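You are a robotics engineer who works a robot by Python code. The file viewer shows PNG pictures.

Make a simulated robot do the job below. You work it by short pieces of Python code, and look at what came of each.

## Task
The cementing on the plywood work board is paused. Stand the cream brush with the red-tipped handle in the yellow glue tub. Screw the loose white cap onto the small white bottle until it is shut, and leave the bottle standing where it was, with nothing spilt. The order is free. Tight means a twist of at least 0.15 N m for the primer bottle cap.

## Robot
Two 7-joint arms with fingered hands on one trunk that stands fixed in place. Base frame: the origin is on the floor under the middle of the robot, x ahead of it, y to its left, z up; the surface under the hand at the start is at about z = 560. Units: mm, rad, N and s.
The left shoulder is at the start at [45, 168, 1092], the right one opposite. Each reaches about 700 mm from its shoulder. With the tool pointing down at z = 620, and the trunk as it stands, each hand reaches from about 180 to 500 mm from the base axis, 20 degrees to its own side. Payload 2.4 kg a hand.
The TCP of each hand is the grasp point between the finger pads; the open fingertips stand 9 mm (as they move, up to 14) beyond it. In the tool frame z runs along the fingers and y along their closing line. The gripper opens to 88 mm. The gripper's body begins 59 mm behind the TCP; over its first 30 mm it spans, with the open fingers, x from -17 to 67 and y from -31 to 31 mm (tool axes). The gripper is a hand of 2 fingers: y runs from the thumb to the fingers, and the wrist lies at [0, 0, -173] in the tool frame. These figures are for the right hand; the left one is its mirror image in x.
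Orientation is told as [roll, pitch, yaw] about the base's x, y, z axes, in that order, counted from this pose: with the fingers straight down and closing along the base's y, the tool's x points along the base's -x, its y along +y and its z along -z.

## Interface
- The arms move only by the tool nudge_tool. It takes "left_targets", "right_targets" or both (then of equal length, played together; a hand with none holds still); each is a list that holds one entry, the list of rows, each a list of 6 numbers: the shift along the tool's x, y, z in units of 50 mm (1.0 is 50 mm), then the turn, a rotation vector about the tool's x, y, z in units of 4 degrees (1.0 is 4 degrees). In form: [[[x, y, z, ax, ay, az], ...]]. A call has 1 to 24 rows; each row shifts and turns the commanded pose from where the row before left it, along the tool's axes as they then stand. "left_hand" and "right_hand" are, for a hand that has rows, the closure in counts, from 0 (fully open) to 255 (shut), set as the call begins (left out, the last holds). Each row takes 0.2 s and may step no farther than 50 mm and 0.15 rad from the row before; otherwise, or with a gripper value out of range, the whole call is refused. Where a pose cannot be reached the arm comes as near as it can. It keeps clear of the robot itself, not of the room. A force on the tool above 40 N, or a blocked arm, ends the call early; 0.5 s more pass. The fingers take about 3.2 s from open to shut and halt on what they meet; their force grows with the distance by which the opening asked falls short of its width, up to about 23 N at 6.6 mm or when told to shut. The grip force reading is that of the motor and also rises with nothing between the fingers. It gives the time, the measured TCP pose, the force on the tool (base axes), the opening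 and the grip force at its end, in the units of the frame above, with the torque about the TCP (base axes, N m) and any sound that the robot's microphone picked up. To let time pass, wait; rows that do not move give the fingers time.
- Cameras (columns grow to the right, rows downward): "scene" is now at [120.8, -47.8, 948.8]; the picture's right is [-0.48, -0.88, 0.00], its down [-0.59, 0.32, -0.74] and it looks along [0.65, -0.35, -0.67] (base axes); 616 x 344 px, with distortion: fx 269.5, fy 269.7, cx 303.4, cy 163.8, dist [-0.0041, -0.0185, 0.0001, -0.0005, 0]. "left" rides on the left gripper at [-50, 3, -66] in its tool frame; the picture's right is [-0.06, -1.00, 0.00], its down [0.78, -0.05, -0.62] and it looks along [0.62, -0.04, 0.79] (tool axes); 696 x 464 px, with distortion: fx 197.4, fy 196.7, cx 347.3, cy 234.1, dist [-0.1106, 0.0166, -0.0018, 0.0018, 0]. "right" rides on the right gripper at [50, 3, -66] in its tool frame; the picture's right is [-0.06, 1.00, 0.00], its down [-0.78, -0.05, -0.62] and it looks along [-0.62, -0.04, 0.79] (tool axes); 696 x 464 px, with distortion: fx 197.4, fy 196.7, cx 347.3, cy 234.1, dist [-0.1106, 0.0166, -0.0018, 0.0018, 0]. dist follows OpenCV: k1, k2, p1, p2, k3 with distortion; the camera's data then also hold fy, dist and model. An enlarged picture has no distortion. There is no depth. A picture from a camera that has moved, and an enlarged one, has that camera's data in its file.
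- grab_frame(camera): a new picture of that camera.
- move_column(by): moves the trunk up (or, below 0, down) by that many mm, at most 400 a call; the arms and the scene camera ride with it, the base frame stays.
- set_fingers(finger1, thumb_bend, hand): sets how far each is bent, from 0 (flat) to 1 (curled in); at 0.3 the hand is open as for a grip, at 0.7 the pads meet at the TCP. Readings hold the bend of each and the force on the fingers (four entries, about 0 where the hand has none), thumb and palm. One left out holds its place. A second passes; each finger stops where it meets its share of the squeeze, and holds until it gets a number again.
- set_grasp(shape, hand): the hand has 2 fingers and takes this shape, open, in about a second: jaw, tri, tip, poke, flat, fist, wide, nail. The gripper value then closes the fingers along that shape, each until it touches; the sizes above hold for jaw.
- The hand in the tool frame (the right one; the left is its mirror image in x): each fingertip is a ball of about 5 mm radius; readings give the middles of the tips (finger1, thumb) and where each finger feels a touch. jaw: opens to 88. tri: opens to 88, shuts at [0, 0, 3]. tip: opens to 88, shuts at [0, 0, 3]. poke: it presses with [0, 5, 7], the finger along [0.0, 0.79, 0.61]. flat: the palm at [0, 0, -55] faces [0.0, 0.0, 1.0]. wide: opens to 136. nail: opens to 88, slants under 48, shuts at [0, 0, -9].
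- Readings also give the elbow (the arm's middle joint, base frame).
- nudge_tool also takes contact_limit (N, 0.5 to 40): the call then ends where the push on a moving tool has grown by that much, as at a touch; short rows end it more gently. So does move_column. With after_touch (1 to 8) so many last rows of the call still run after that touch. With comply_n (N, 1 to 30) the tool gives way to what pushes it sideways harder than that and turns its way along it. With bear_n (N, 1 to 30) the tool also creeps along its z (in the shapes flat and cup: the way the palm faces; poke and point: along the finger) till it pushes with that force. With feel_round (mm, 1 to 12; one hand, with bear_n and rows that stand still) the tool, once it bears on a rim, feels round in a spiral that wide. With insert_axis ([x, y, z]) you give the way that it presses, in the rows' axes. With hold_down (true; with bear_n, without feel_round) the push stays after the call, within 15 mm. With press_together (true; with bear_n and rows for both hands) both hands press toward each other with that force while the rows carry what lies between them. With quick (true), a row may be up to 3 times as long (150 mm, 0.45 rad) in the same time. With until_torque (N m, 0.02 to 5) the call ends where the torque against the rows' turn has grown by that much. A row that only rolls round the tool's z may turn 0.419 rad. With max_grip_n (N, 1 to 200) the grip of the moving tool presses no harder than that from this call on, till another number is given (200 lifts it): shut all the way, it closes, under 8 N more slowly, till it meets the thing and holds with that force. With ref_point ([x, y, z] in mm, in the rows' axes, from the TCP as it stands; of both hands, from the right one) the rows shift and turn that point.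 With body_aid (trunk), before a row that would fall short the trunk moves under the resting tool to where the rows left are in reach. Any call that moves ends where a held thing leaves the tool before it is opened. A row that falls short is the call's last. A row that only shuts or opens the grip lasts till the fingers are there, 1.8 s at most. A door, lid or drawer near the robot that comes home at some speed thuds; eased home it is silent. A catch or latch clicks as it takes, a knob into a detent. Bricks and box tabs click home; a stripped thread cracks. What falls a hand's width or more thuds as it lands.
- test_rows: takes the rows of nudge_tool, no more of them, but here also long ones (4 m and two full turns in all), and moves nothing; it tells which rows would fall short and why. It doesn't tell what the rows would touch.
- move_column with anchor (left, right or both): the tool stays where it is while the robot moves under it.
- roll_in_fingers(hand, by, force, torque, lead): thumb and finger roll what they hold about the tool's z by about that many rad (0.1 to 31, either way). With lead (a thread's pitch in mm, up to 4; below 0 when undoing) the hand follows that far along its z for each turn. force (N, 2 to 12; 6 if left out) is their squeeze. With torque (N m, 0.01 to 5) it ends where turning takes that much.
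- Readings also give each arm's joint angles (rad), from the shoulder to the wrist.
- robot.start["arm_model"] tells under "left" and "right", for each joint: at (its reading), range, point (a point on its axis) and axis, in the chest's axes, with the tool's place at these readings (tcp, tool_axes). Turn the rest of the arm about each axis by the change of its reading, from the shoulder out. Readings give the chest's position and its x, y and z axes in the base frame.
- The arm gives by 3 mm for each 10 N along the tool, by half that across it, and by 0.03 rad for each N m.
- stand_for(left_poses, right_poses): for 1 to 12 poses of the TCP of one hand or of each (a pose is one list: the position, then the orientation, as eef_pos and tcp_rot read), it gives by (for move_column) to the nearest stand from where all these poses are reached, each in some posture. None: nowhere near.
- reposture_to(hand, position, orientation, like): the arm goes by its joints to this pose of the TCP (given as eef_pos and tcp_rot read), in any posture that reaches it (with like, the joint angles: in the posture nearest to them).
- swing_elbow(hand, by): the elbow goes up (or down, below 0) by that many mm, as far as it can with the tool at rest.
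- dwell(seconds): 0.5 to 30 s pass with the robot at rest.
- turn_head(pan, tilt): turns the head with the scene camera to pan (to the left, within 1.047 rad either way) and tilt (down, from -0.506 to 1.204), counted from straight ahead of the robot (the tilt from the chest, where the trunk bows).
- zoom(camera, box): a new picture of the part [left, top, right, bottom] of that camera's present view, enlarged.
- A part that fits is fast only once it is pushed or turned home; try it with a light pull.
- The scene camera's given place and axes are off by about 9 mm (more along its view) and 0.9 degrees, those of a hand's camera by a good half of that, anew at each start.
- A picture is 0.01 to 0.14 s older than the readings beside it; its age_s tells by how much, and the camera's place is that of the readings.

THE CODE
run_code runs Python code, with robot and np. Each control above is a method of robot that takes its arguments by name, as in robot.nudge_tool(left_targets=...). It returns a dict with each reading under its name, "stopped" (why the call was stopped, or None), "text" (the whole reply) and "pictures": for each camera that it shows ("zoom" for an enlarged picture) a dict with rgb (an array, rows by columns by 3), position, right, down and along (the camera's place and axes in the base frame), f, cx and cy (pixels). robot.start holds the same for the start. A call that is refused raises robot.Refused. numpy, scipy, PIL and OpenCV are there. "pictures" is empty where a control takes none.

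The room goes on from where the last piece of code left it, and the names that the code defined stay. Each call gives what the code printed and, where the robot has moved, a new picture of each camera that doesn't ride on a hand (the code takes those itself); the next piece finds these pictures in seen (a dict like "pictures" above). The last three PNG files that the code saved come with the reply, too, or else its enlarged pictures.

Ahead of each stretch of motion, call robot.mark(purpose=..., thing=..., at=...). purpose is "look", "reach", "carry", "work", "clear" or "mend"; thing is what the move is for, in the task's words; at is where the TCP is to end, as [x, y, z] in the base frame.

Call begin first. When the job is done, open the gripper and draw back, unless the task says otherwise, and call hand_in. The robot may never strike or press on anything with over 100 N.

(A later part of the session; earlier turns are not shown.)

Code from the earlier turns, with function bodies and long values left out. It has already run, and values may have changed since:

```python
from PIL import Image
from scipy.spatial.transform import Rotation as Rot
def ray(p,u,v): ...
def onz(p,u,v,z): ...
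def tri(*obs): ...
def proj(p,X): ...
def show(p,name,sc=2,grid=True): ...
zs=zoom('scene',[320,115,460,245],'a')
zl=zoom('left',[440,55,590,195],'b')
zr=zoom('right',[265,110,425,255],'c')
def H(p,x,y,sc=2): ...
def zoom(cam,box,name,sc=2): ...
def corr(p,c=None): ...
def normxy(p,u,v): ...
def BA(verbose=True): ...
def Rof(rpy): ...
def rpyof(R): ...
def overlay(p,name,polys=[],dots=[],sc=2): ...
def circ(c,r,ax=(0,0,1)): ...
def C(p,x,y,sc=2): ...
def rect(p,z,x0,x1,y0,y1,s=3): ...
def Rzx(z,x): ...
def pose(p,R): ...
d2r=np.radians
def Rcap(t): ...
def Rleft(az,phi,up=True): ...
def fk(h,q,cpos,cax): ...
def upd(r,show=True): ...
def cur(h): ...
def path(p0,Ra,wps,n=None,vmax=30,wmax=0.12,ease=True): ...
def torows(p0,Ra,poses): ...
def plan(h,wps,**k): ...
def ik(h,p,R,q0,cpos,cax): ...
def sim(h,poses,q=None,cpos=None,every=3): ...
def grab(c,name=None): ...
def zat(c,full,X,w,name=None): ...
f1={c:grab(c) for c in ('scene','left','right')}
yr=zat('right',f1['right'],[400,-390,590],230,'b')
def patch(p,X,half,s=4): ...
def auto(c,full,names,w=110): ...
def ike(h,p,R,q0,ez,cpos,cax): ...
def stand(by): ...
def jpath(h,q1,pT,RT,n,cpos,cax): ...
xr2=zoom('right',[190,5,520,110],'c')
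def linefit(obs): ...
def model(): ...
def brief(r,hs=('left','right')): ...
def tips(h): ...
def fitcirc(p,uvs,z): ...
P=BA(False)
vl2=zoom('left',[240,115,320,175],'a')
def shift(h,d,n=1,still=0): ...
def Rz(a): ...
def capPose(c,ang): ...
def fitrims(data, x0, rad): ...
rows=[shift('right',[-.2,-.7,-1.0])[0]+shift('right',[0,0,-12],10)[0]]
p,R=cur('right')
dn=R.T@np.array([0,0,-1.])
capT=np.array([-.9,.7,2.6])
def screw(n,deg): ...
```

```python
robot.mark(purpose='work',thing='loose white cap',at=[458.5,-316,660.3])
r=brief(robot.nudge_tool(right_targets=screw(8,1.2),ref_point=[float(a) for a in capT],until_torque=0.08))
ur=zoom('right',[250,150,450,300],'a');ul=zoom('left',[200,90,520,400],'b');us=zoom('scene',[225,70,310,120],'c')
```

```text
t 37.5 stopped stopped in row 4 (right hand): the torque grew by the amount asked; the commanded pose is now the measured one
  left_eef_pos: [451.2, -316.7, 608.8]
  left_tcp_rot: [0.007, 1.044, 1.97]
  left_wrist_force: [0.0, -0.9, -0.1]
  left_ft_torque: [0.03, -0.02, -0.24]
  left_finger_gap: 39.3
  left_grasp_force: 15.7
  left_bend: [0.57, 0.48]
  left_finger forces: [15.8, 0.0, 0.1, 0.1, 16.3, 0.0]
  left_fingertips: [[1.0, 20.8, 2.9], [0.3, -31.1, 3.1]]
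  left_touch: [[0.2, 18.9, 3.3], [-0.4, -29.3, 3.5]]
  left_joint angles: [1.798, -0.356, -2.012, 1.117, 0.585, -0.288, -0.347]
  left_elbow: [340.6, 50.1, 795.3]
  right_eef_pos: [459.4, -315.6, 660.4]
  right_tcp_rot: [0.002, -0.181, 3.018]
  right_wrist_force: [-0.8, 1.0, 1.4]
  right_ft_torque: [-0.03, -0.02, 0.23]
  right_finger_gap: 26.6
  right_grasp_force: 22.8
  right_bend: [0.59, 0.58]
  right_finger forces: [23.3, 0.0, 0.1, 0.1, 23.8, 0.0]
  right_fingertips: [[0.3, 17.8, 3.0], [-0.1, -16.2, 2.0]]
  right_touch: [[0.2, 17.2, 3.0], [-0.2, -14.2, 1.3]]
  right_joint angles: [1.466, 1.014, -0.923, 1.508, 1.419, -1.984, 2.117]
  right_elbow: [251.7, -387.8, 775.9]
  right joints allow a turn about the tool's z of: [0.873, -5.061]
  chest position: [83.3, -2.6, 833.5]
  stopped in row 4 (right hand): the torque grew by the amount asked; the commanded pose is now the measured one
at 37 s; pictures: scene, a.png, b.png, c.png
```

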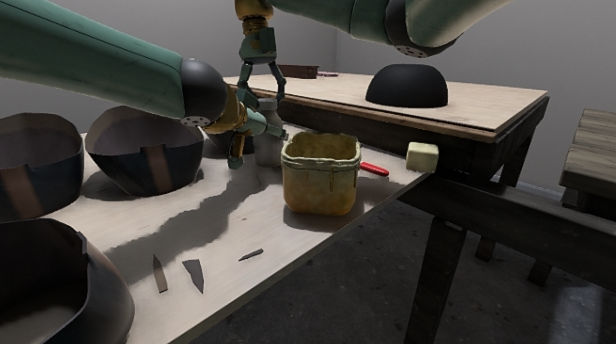

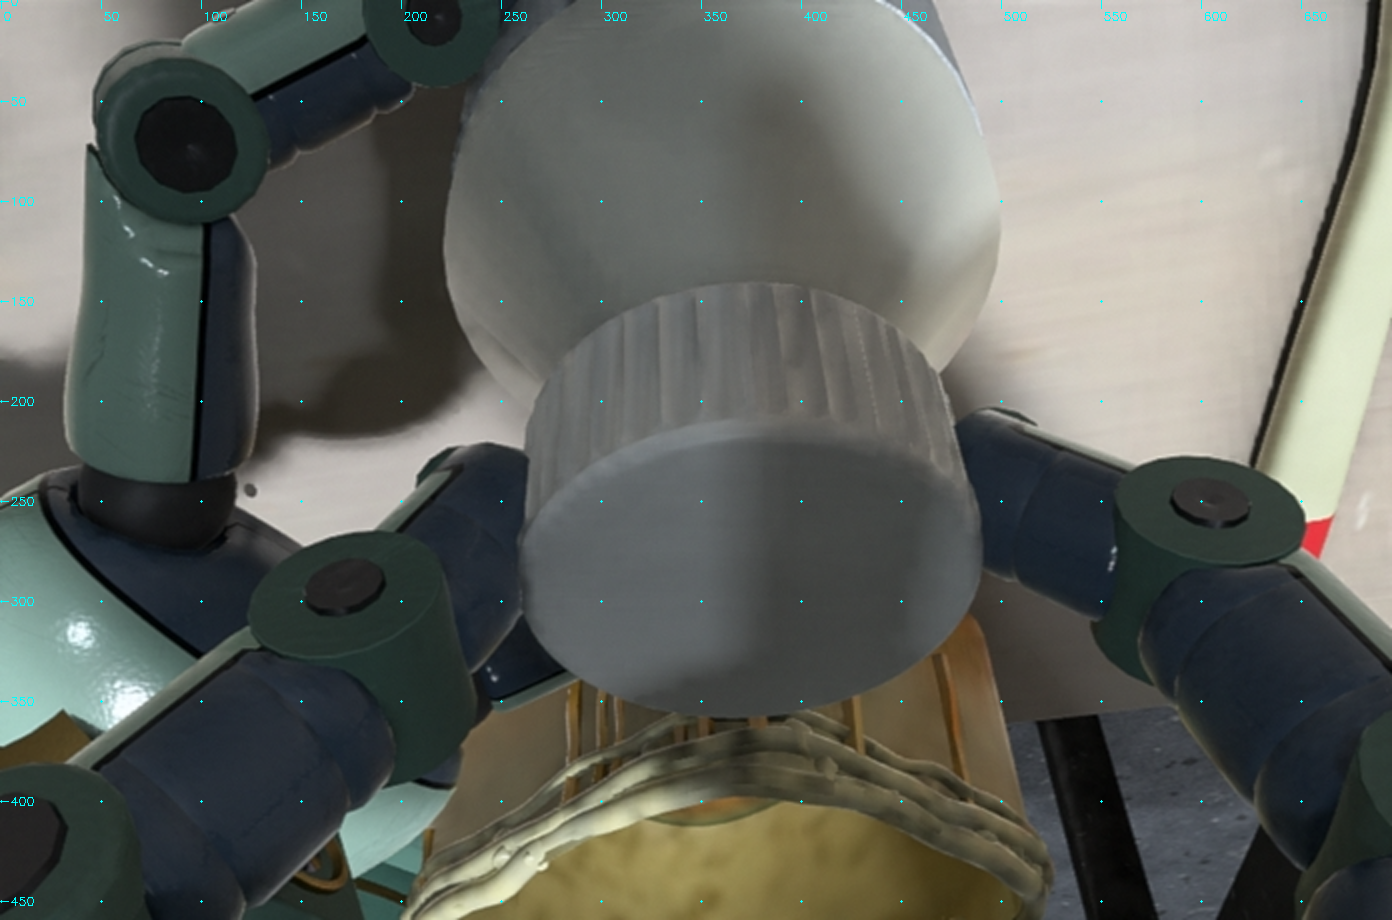

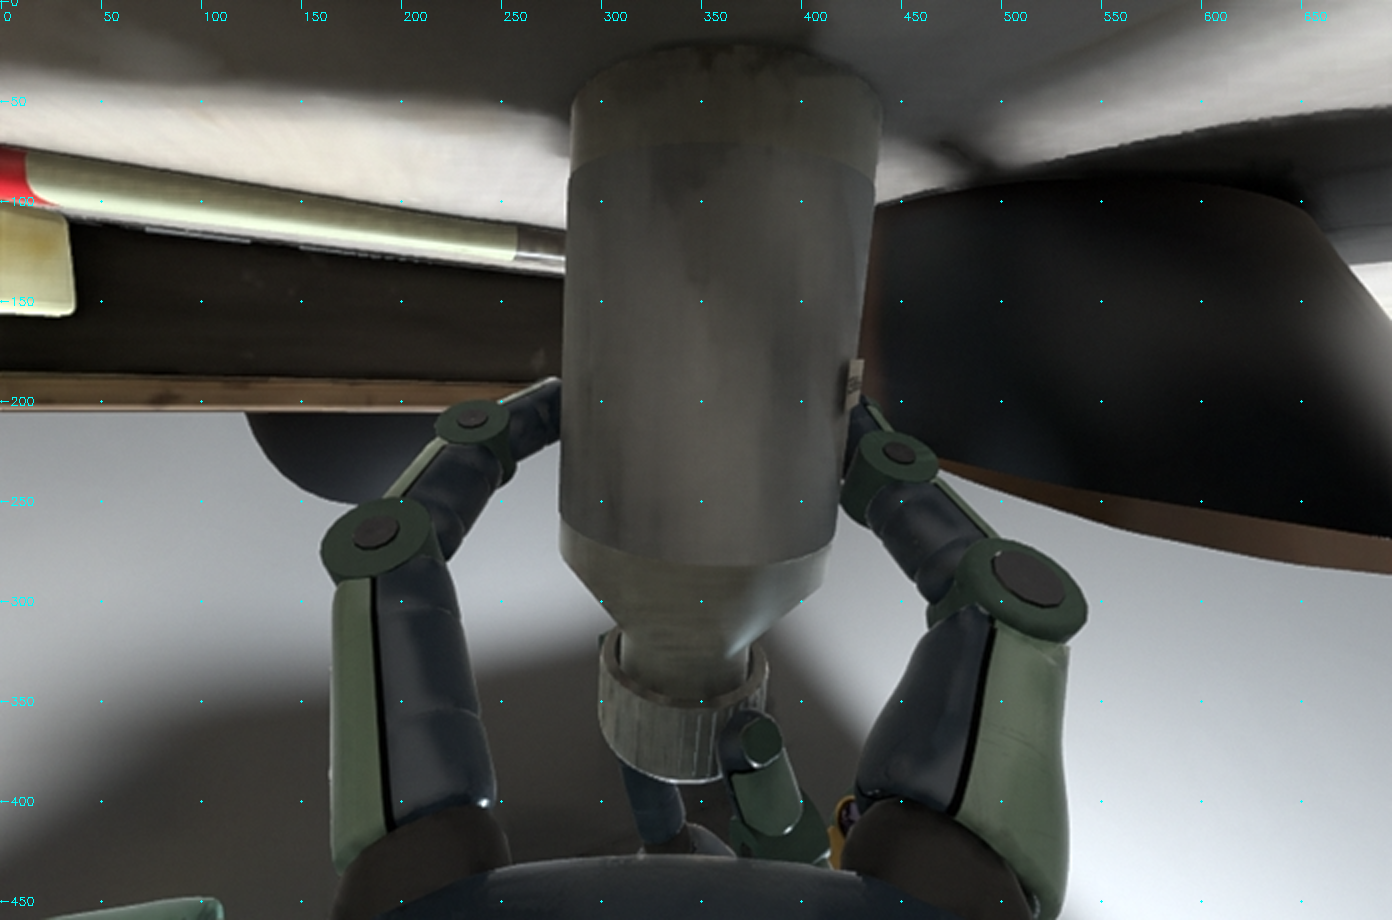

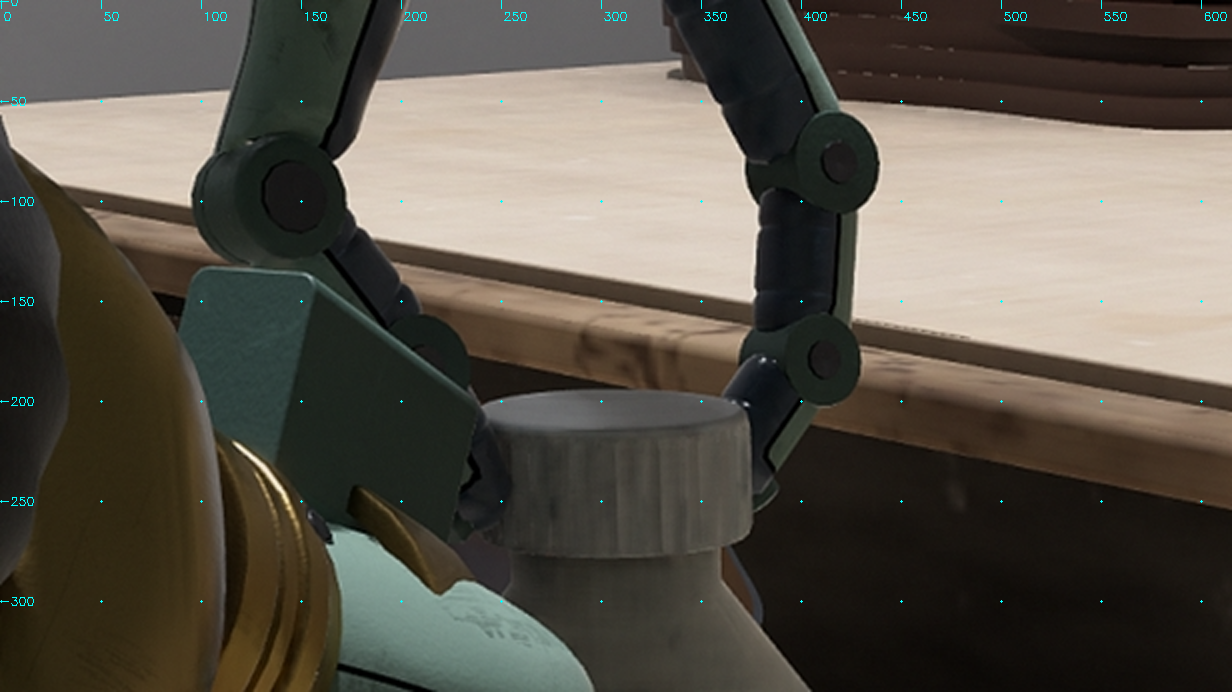

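```python
Image.fromarray(np.hstack([rect(p,566,270,510,-440,-380,4) for p in (xr2,yr,zr,zs,zl)])).save('a.png')
Image.fromarray(np.vstack([np.hstack([rect(p,z,240,390,-370,-210) for p in (zs,zl,zr)]) for z in (630,585)])).save('b.png')
Image.fromarray(np.hstack([rect(f1['right'],z,240,390,-370,-210) for z in (630,585,564)])).save('c.png')
print(P['redline'],P['ferr'],P['tip'])
for uv in ((150,362),(150,560),(985,545),(960,705)):
    o,d=ray(*C(vl2,*uv));print(o+d*(-409.5-o[1])/d[1])
```

```text
[ 333.825 -409.405  570.745] [ 438.465 -409.998  569.7  ] [ 495.399 -410.325  567.076]
[ 388.728 -409.5    559.248]
[ 388.485 -409.5    570.8  ]
[ 439.26  -409.5    560.981]
[ 437.75  -409.5    571.895]
at 37 s; pictures: a.png, b.png, c.png
```

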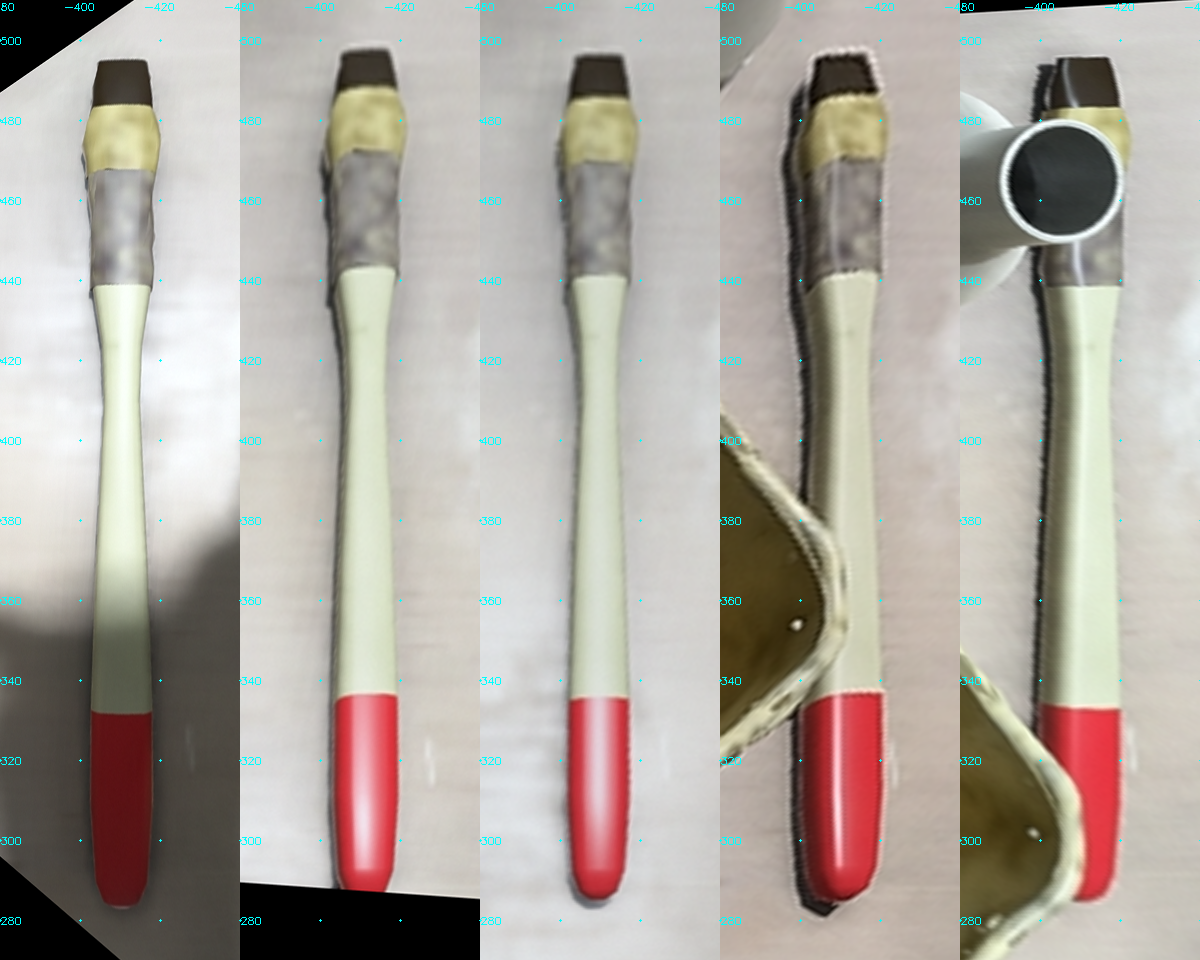

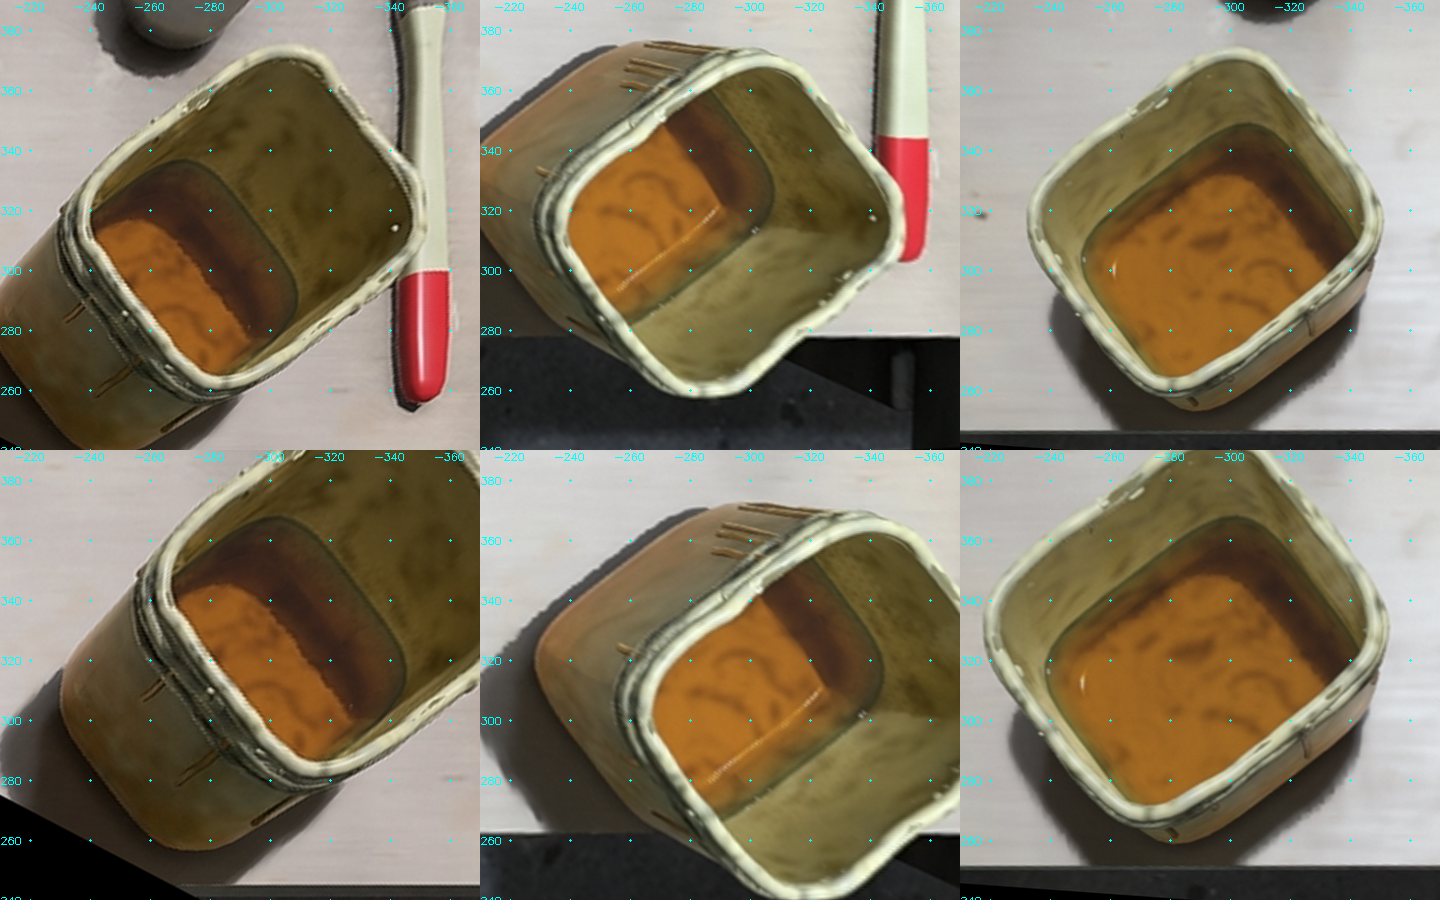

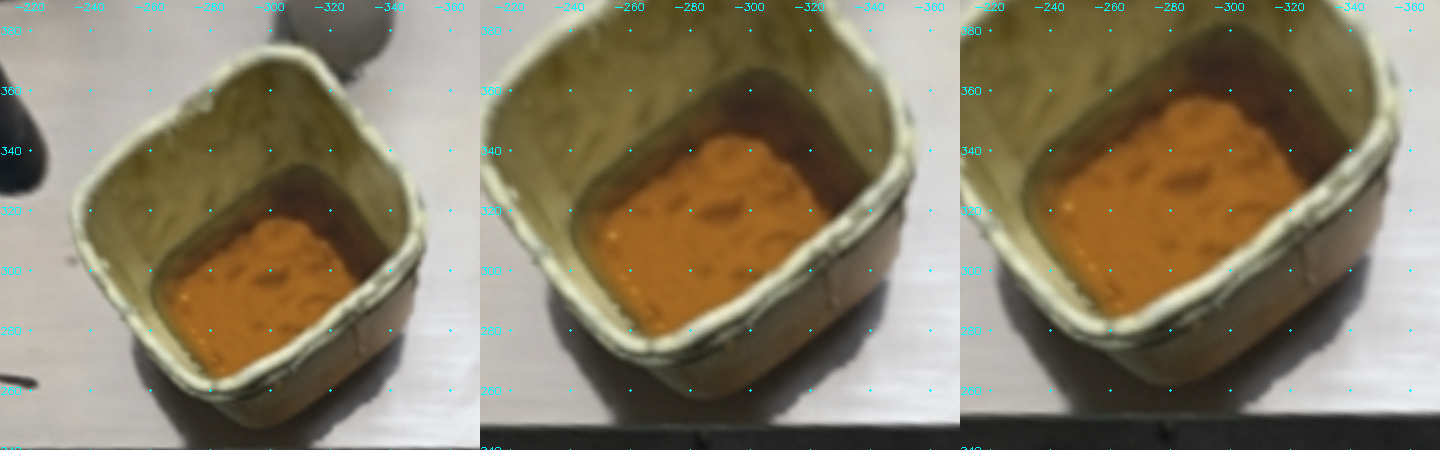

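```python
AL=35
Rb=Rof([0,-d2r(AL),0]);print(Rb[:,2])
Gb=np.array([352,-410.2,566.8])-Rb@np.array([0,0,2.7])
p,R=cur('right');pl,Rl_=cur('left')
wr=[(p+[0,0,26],R),([440,-352,692],Rof([0,-d2r(10),d2r(-140)])),([385,-400,665],Rof([0,-d2r(18),d2r(-70)])),([338,-410,612],Rof([0,-d2r(33),d2r(-6)])),(Gb-Rb[:,2]*22,Rb)]
psr=path(p,R,wr,vmax=22,wmax=0.14);print(len(psr))
wl=[(pl-Rl_[:,2]*50+[2,1,2],Rl_),([400,-200,700],Rl_)]
psl=[(pl,Rl_)]*4+path(pl,Rl_,wl,n=12)
psl+=[psl[-1]]*(len(psr)-len(psl))
q=sim('right',psr+[(Gb,Rb)],every=4)
u=np.array([.815,.579,0]);tubc=np.array([316,-292,0.]);yawu=np.degrees(np.arctan2(u[1],u[0]))
tipT=Rb.T@(np.array([495.4,-410.3,566])-Gb)
def bp(tip,inc,yaw):
    Rn=Rz(yaw)@Rot.from_rotvec([0,d2r(inc),0]).as_matrix()@Rb;return np.array(tip,float)-Rn@tipT,Rn
for by in (110,0,-40):
    print(by);qq=q
    for w in (bp([420,-370,655],20,15),bp(tubc+[0,0,645],35,yawu),bp(tubc+25*u+[0,0,600],48,yawu),bp(tubc+33*u+[0,0,566],46,yawu)):
        print(w[0].round(),end=' ');qq=ike('right',*w,qq,960-by-100,*stand(by))
```

```text
[ 0.574  0.    -0.819]
28
0 [ 459. -316.  670.] [ 1.49  1.   -0.92  1.49  1.42 -2.    2.11] 0.0 elbow [ 256. -385.  779.]
4 [ 454. -328.  691.] [ 1.63  1.06 -1.07  1.53  1.45 -2.01  1.73] 0.0 elbow [ 251. -393.  801.]
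8 [ 437. -356.  692.] [ 1.62  1.17 -1.09  1.64  1.4  -1.97  1.18] 0.0 elbow [ 225. -409.  806.]
12 [ 413. -381.  682.] [ 1.59  1.33 -1.13  1.82  1.32 -1.87  0.66] 0.0 elbow [ 187. -426.  813.]
16 [ 387. -399.  667.] [ 1.52  1.53 -1.18  2.01  1.26 -1.65  0.16] 0.0 elbow [ 137. -438.  825.]
20 [ 360. -406.  650.] [ 1.46  1.8  -1.29  2.22  1.16 -1.22 -0.28] 0.0 elbow [  69. -438.  850.]
24 [ 339. -410.  621.] [ 1.39  2.   -1.48  2.24  1.11 -0.69 -0.83] 0.0 elbow [  24. -426.  872.]
28 [ 350. -410.  569.] [ 1.35  1.89 -1.65  2.09  1.02 -0.4  -1.01] 0.0 elbow [  48. -434.  856.]
110
[ 289. -405.  707.] [ 2.68  2.05 -1.91  2.15  1.52 -1.84 -1.68] 0.0 elbow [  28. -420.  750.] wrist [ 246. -416.  875.]
[ 221. -360.  731.] [ 2.28  2.02 -1.51  2.39  1.78 -2.01 -1.79] 0.2 elbow [   4. -423.  793.] wrist [ 221. -360.  904.]
[ 259. -332.  710.] [ 2.25  1.71 -1.72  2.36  1.72 -2.01 -1.52] 0.2 elbow [  83. -439.  822.] wrist [ 291. -310.  878.]
[ 263. -330.  672.] [ 2.8   1.81 -2.34  2.38  1.55 -2.01 -1.54] 0.1 elbow [  79. -435.  782.] wrist [ 289. -311.  842.]
0
[ 289. -405.  707.] [ 2.44  2.07 -2.24  2.08  1.32 -1.4  -1.73] 0.0 elbow [  -5. -416.  860.] wrist [ 246. -416.  875.]
[ 221. -360.  731.] [ 2.38  2.13 -2.12  2.38  1.34 -1.77 -1.88] 0.0 elbow [ -22. -410.  860.] wrist [ 221. -360.  904.]
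[ 259. -332.  710.] [ 2.55  1.68 -2.57  2.28  1.37 -1.67 -1.54] 0.3 elbow [  78. -438.  915.] wrist [ 291. -310.  878.]
[ 263. -330.  672.] [ 2.37  1.6  -2.57  2.23  1.31 -1.45 -1.51] 0.2 elbow [  89. -438.  925.] wrist [ 289. -311.  842.]
-40
[ 289. -405.  707.] [ 2.43  2.03 -2.41  2.01  1.27 -1.25 -1.73] 0.0 elbow [  -4. -418.  900.] wrist [ 246. -416.  875.]
[ 221. -360.  731.] [ 2.34  2.11 -2.29  2.32  1.23 -1.62 -1.88] 0.0 elbow [ -25. -411.  900.] wrist [ 221. -360.  904.]
[ 259. -332.  710.] [-0.1   1.28  0.03  2.2   1.18 -1.75 -1.6 ] 0.0 elbow [  70. -427.  900.] wrist [ 291. -310.  878.]
[ 263. -330.  672.] [-0.04  1.3  -0.18  2.13  1.12 -1.58 -1.59] 0.0 elbow [  74. -427.  900.] wrist [ 289. -311.  842.]
at 37 s; pictures: none, as the robot has not moved
```

```python
p,R=cur('right')
ps=[(p,R)]*3+path(p,R,[(p+[0,0,10],R),(p+[-3,-8,30],Rz(18)@R)],n=5)
robot.mark(purpose='clear',thing='loose white cap',at=[float(a) for a in ps[-1][0]])
r=brief(robot.nudge_tool(right_targets=torows(p,R,ps),right_hand=128))
p,R=cur('right');pl,Rl_=cur('left')
wr=[([435,-358,690],Rof([0,-d2r(12),d2r(-132)])),([385,-400,662],Rof([0,-d2r(20),d2r(-68)])),([340,-410,610],Rof([0,-d2r(33),d2r(-6)])),(Gb-Rb[:,2]*22+[0,0,4],Rb)]
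psr=path(p,R,wr,n=24,vmax=22,wmax=0.14);Rr=torows(p,R,psr);print(max(np.linalg.norm(np.array(Rr[0])[:,3:],axis=1))*d2r(4))
wl=[(pl-Rl_[:,2]*50+[2,1,2],Rl_),([400,-200,700],Rl_)]
psl=[(pl,Rl_)]*5+path(pl,Rl_,wl,n=14);psl+=[psl[-1]]*(24-len(psl));L=torows(pl,Rl_,psl)
print(robot.test_rows(left_targets=L,right_targets=Rr)['text'])
ul=zoom('left',[200,90,520,400],'b');us=zoom('scene',[225,70,310,120],'c')
```

```text
t 40.4 stopped None
  left_eef_pos: [451.2, -316.7, 608.7]
  left_tcp_rot: [0.009, 1.045, 1.978]
  left_wrist_force: [0.2, 0.9, -0.2]
  left_ft_torque: [0.01, 0.02, 0.0]
  left_finger_gap: 39.3
  left_grasp_force: 15.7
  left_bend: [0.57, 0.48]
  left_finger forces: [16.4, 0.0, 0.0, 0.1, 16.6, 0.1]
  left_fingertips: [[1.0, 20.8, 2.9], [0.8, -31.7, 3.3]]
  left_touch: [[-0.3, 17.6, 3.3], [-0.4, -28.7, 2.6]]
  left_joint angles: [1.792, -0.354, -2.007, 1.119, 0.578, -0.297, -0.346]
  left_elbow: [340.1, 49.3, 797.5]
  right_eef_pos: [455.9, -323.4, 690.4]
  right_tcp_rot: [-0.002, -0.181, -2.953]
  right_wrist_force: [0.5, -0.4, -0.5]
  right_ft_torque: [0.0, 0.02, 0.01]
  right_finger_gap: 44.6
  right_grasp_force: 0.0
  right_bend: [0.5, 0.5]
  right_finger forces: [0.0, 0.0, 0.0, 0.0, 0.1, 0.0]
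  right_fingertips: [[-0.2, 26.9, 2.8], [0.0, -27.9, 2.6]]
  right_joint angles: [1.723, 1.072, -1.199, 1.527, 1.522, -1.963, 1.827]
  right_elbow: [248.7, -392.2, 813.1]
  right joints allow a turn about the tool's z of: [1.047, -4.712]
  chest position: [83.3, -2.7, 833.8]
0.13512362299935435
every row is in reach
left fingertips at the last pose, as now bent (base frame): [[382.0, -209.0, 698.0], [430.0, -189.0, 698.0]]
right fingertips at the last pose, as now bent (base frame): [[341.0, -385.0, 589.0], [341.0, -440.0, 589.0]]
at 40 s; pictures: scene, b.png, c.png
```

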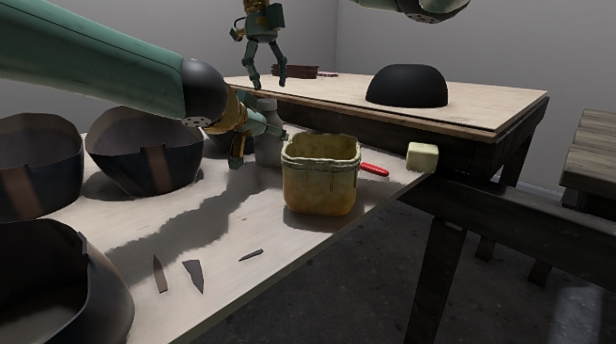

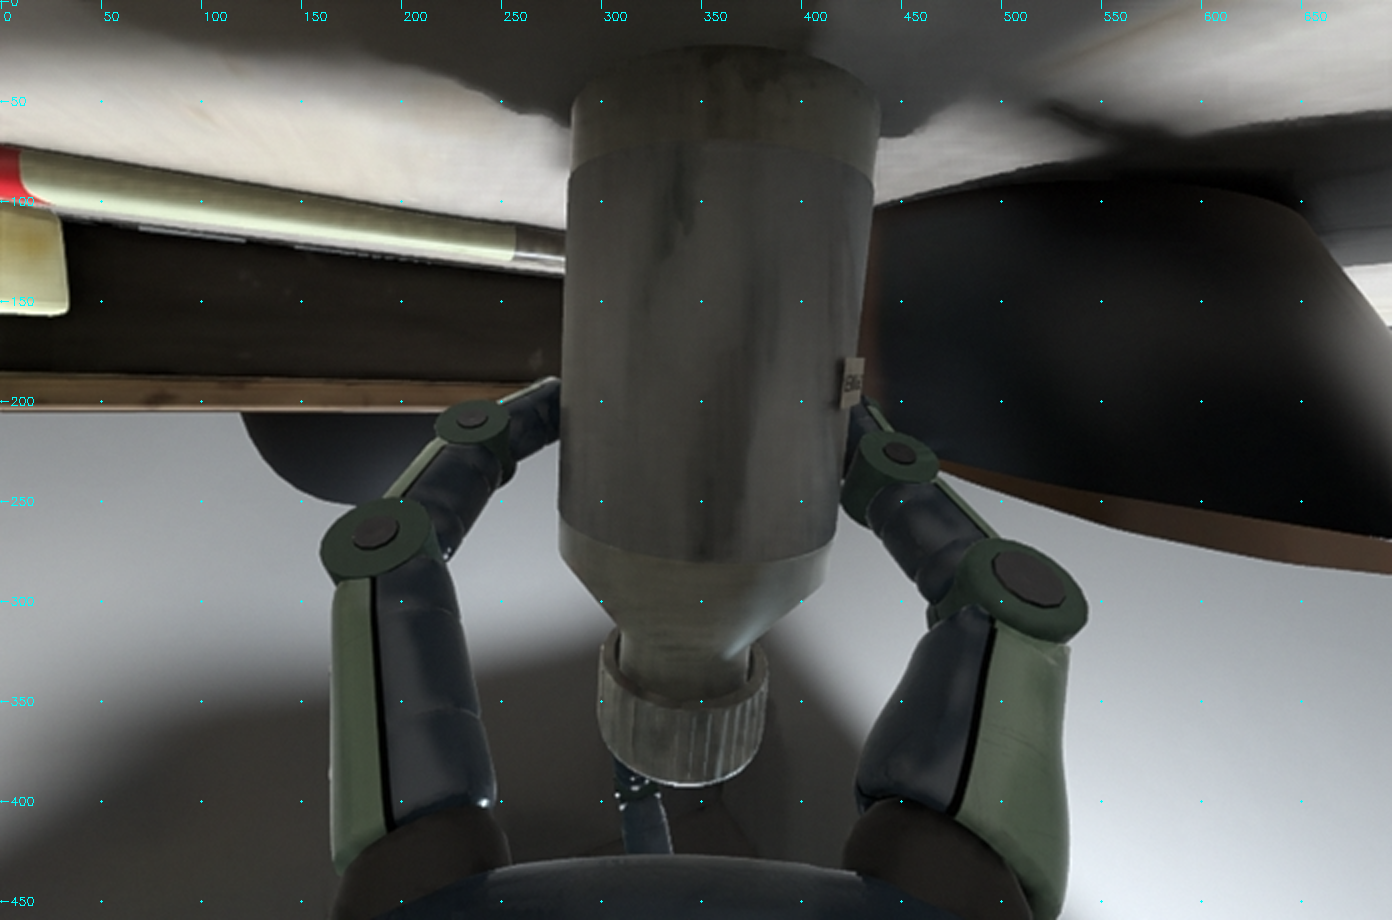

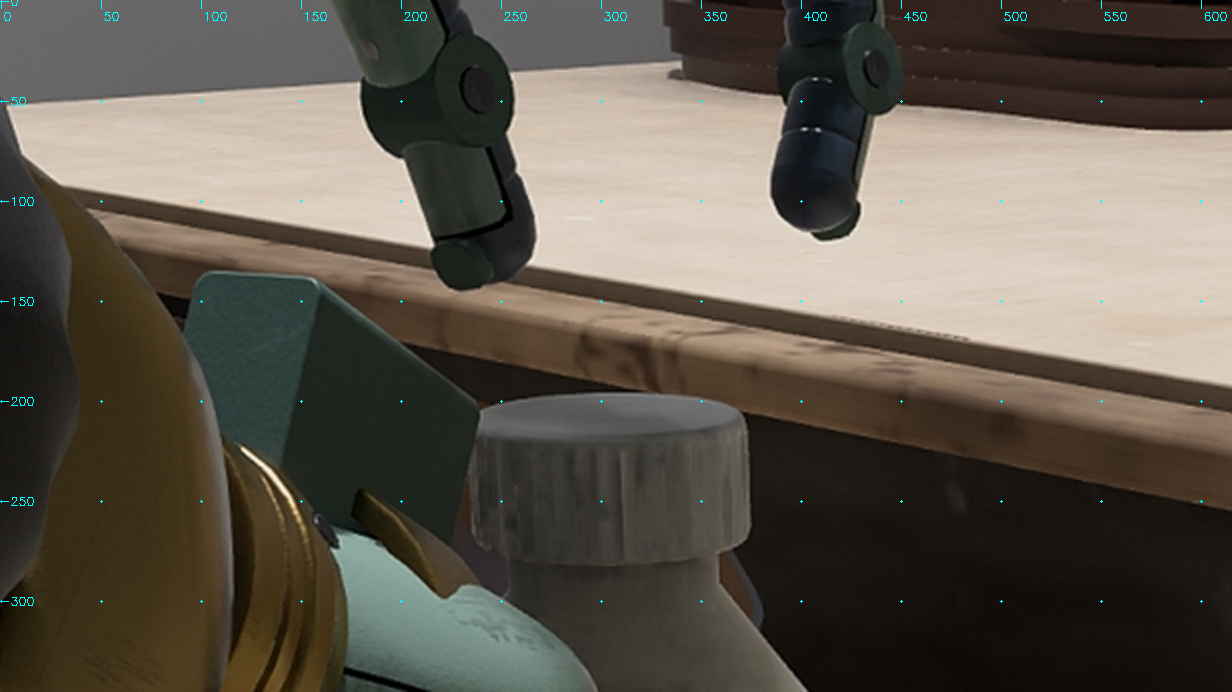

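```python
robot.mark(purpose='reach',thing='cream brush with the red-tipped handle',at=[float(a) for a in Gb])
r=brief(robot.nudge_tool(left_targets=L,right_targets=Rr,left_hand=35,right_hand=165))
br=zoom('right',[200,60,520,330],'a');f5=grab('left','b');bs=zoom('scene',[235,70,460,220],'c')
```

```text
t 45.7 stopped None
  left_eef_pos: [399.1, -199.0, 699.7]
  left_tcp_rot: [0.01, 1.043, 1.979]
  left_wrist_force: [0.3, 0.2, 0.1]
  left_ft_torque: [-0.03, 0.01, -0.04]
  left_finger_gap: 76.0
  left_grasp_force: 0.0
  left_bend: [0.35, 0.35]
  left_finger forces: [0.1, 0.1, 0.0, 0.0, 0.1, 0.0]
  left_fingertips: [[-0.2, 43.4, 3.7], [0.3, -43.6, 3.4]]
  left_joint angles: [2.021, 0.143, -1.836, 1.97, 0.538, -0.632, -0.255]
  left_elbow: [368.0, 181.5, 855.7]
  right_eef_pos: [337.6, -412.2, 591.2]
  right_tcp_rot: [-0.01, -0.61, 0.007]
  right_wrist_force: [-0.4, 0.1, 0.3]
  right_ft_torque: [0.01, 0.0, 0.01]
  right_finger_gap: 30.5
  right_grasp_force: 0.1
  right_bend: [0.56, 0.56]
  right_finger forces: [0.0, 0.0, 0.1, 0.1, 0.0, 0.1]
  right_fingertips: [[-0.2, 20.2, 4.2], [0.2, -20.9, 3.3]]
  right_joint angles: [1.504, 1.995, -1.707, 2.162, 1.173, -0.489, -1.199]
  right_elbow: [16.5, -425.5, 856.4]
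  left joints allow a turn about the tool's z of: [3.142, -4.538]
  right joints allow a turn about the tool's z of: [4.712, -4.887]
  chest position: [83.6, -1.8, 833.4]
at 46 s; pictures: scene, a.png, b.png, c.png
```

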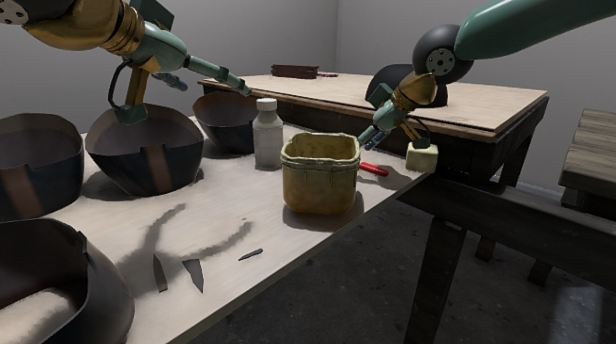

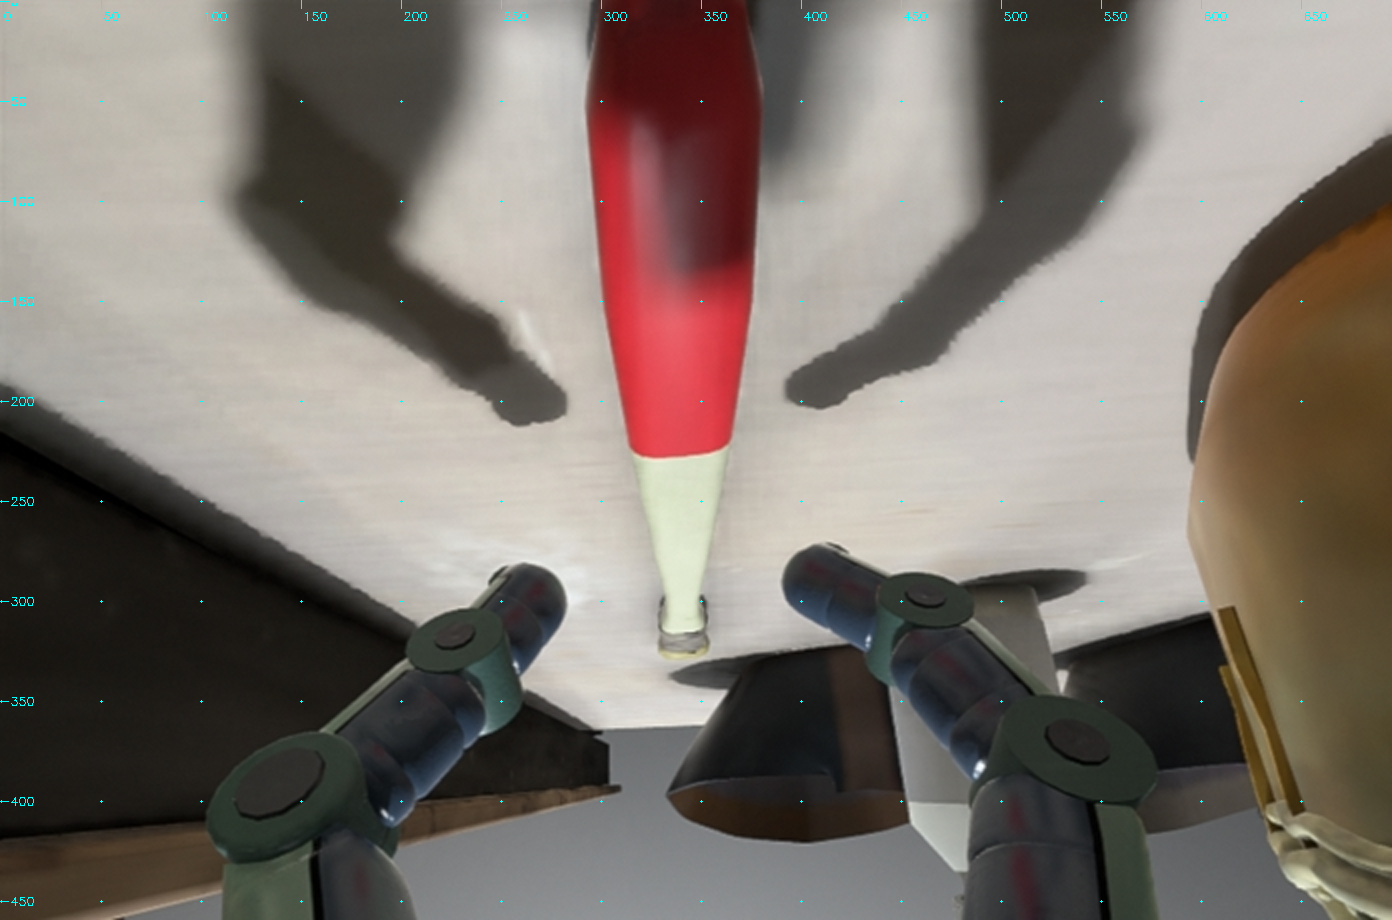

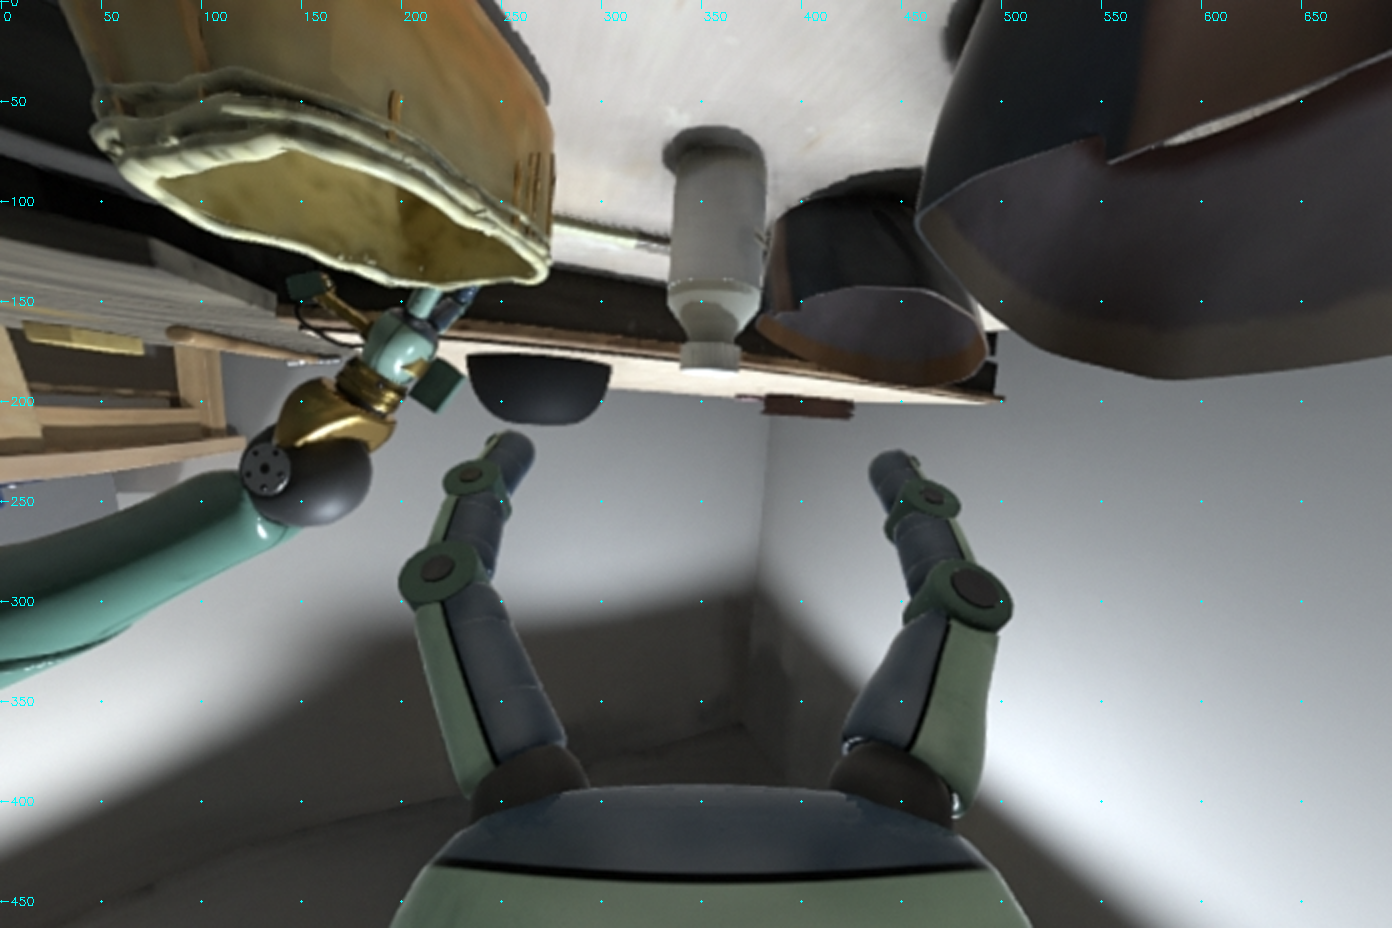

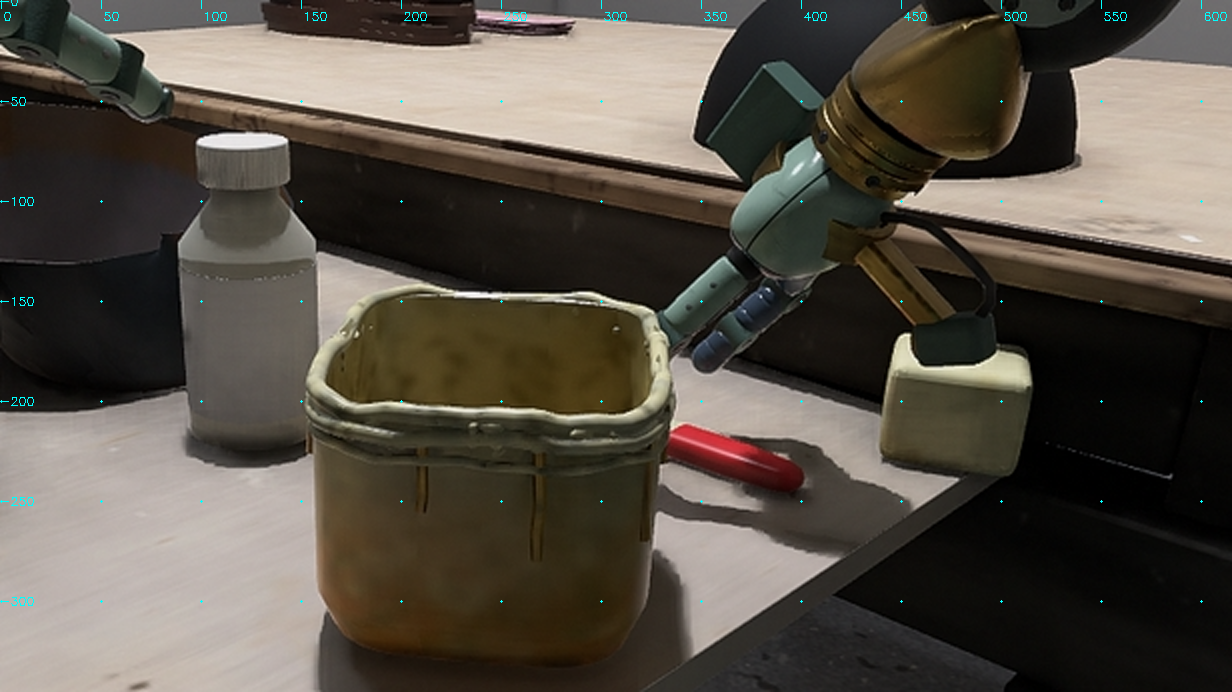

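```python
print(onz(*C(br,681,457),570.7),onz(*C(br,683,633),569.7))
Gb=np.array([352,-410.5,566.8])-Rb@np.array([0,0,3.3])
robot.mark(purpose='reach',thing='cream brush with the red-tipped handle',at=[float(a) for a in Gb])
r=brief(robot.nudge_tool(right_targets=plan('right',[(Gb,Rb)],n=7),contact_limit=2.5),('right',));print(tips('right'))
br=zoom('right',[200,100,520,330],'a');bs=zoom('scene',[340,130,440,195],'c')
```

```text
[ 335.159 -408.997  570.7  ] [ 443.879 -409.504  569.7  ]
t 47.4 stopped None
  right_eef_pos: [351.4, -408.9, 570.3]
  right_tcp_rot: [0.0, -0.614, 0.001]
  right_wrist_force: [0.5, 0.5, -0.1]
  right_ft_torque: [-0.01, 0.0, 0.0]
  right_finger_gap: 30.5
  right_grasp_force: 0.0
  right_bend: [0.56, 0.56]
  right_finger forces: [0.0, 0.1, 0.1, 0.0, 0.0, 0.0]
  right_fingertips: [[-0.2, 20.2, 4.2], [0.2, -20.9, 3.3]]
  right_joint angles: [1.515, 1.909, -1.768, 2.107, 1.065, -0.45, -1.093]
  right_elbow: [36.3, -430.2, 844.5]
  right joints allow a turn about the tool's z of: [4.712, -4.887]
  chest position: [83.7, -1.8, 833.5]
[array([ 353.963, -388.697,  566.982]), array([ 353.159, -429.798,  567.488])]
at 47 s; pictures: scene, a.png, c.png
```

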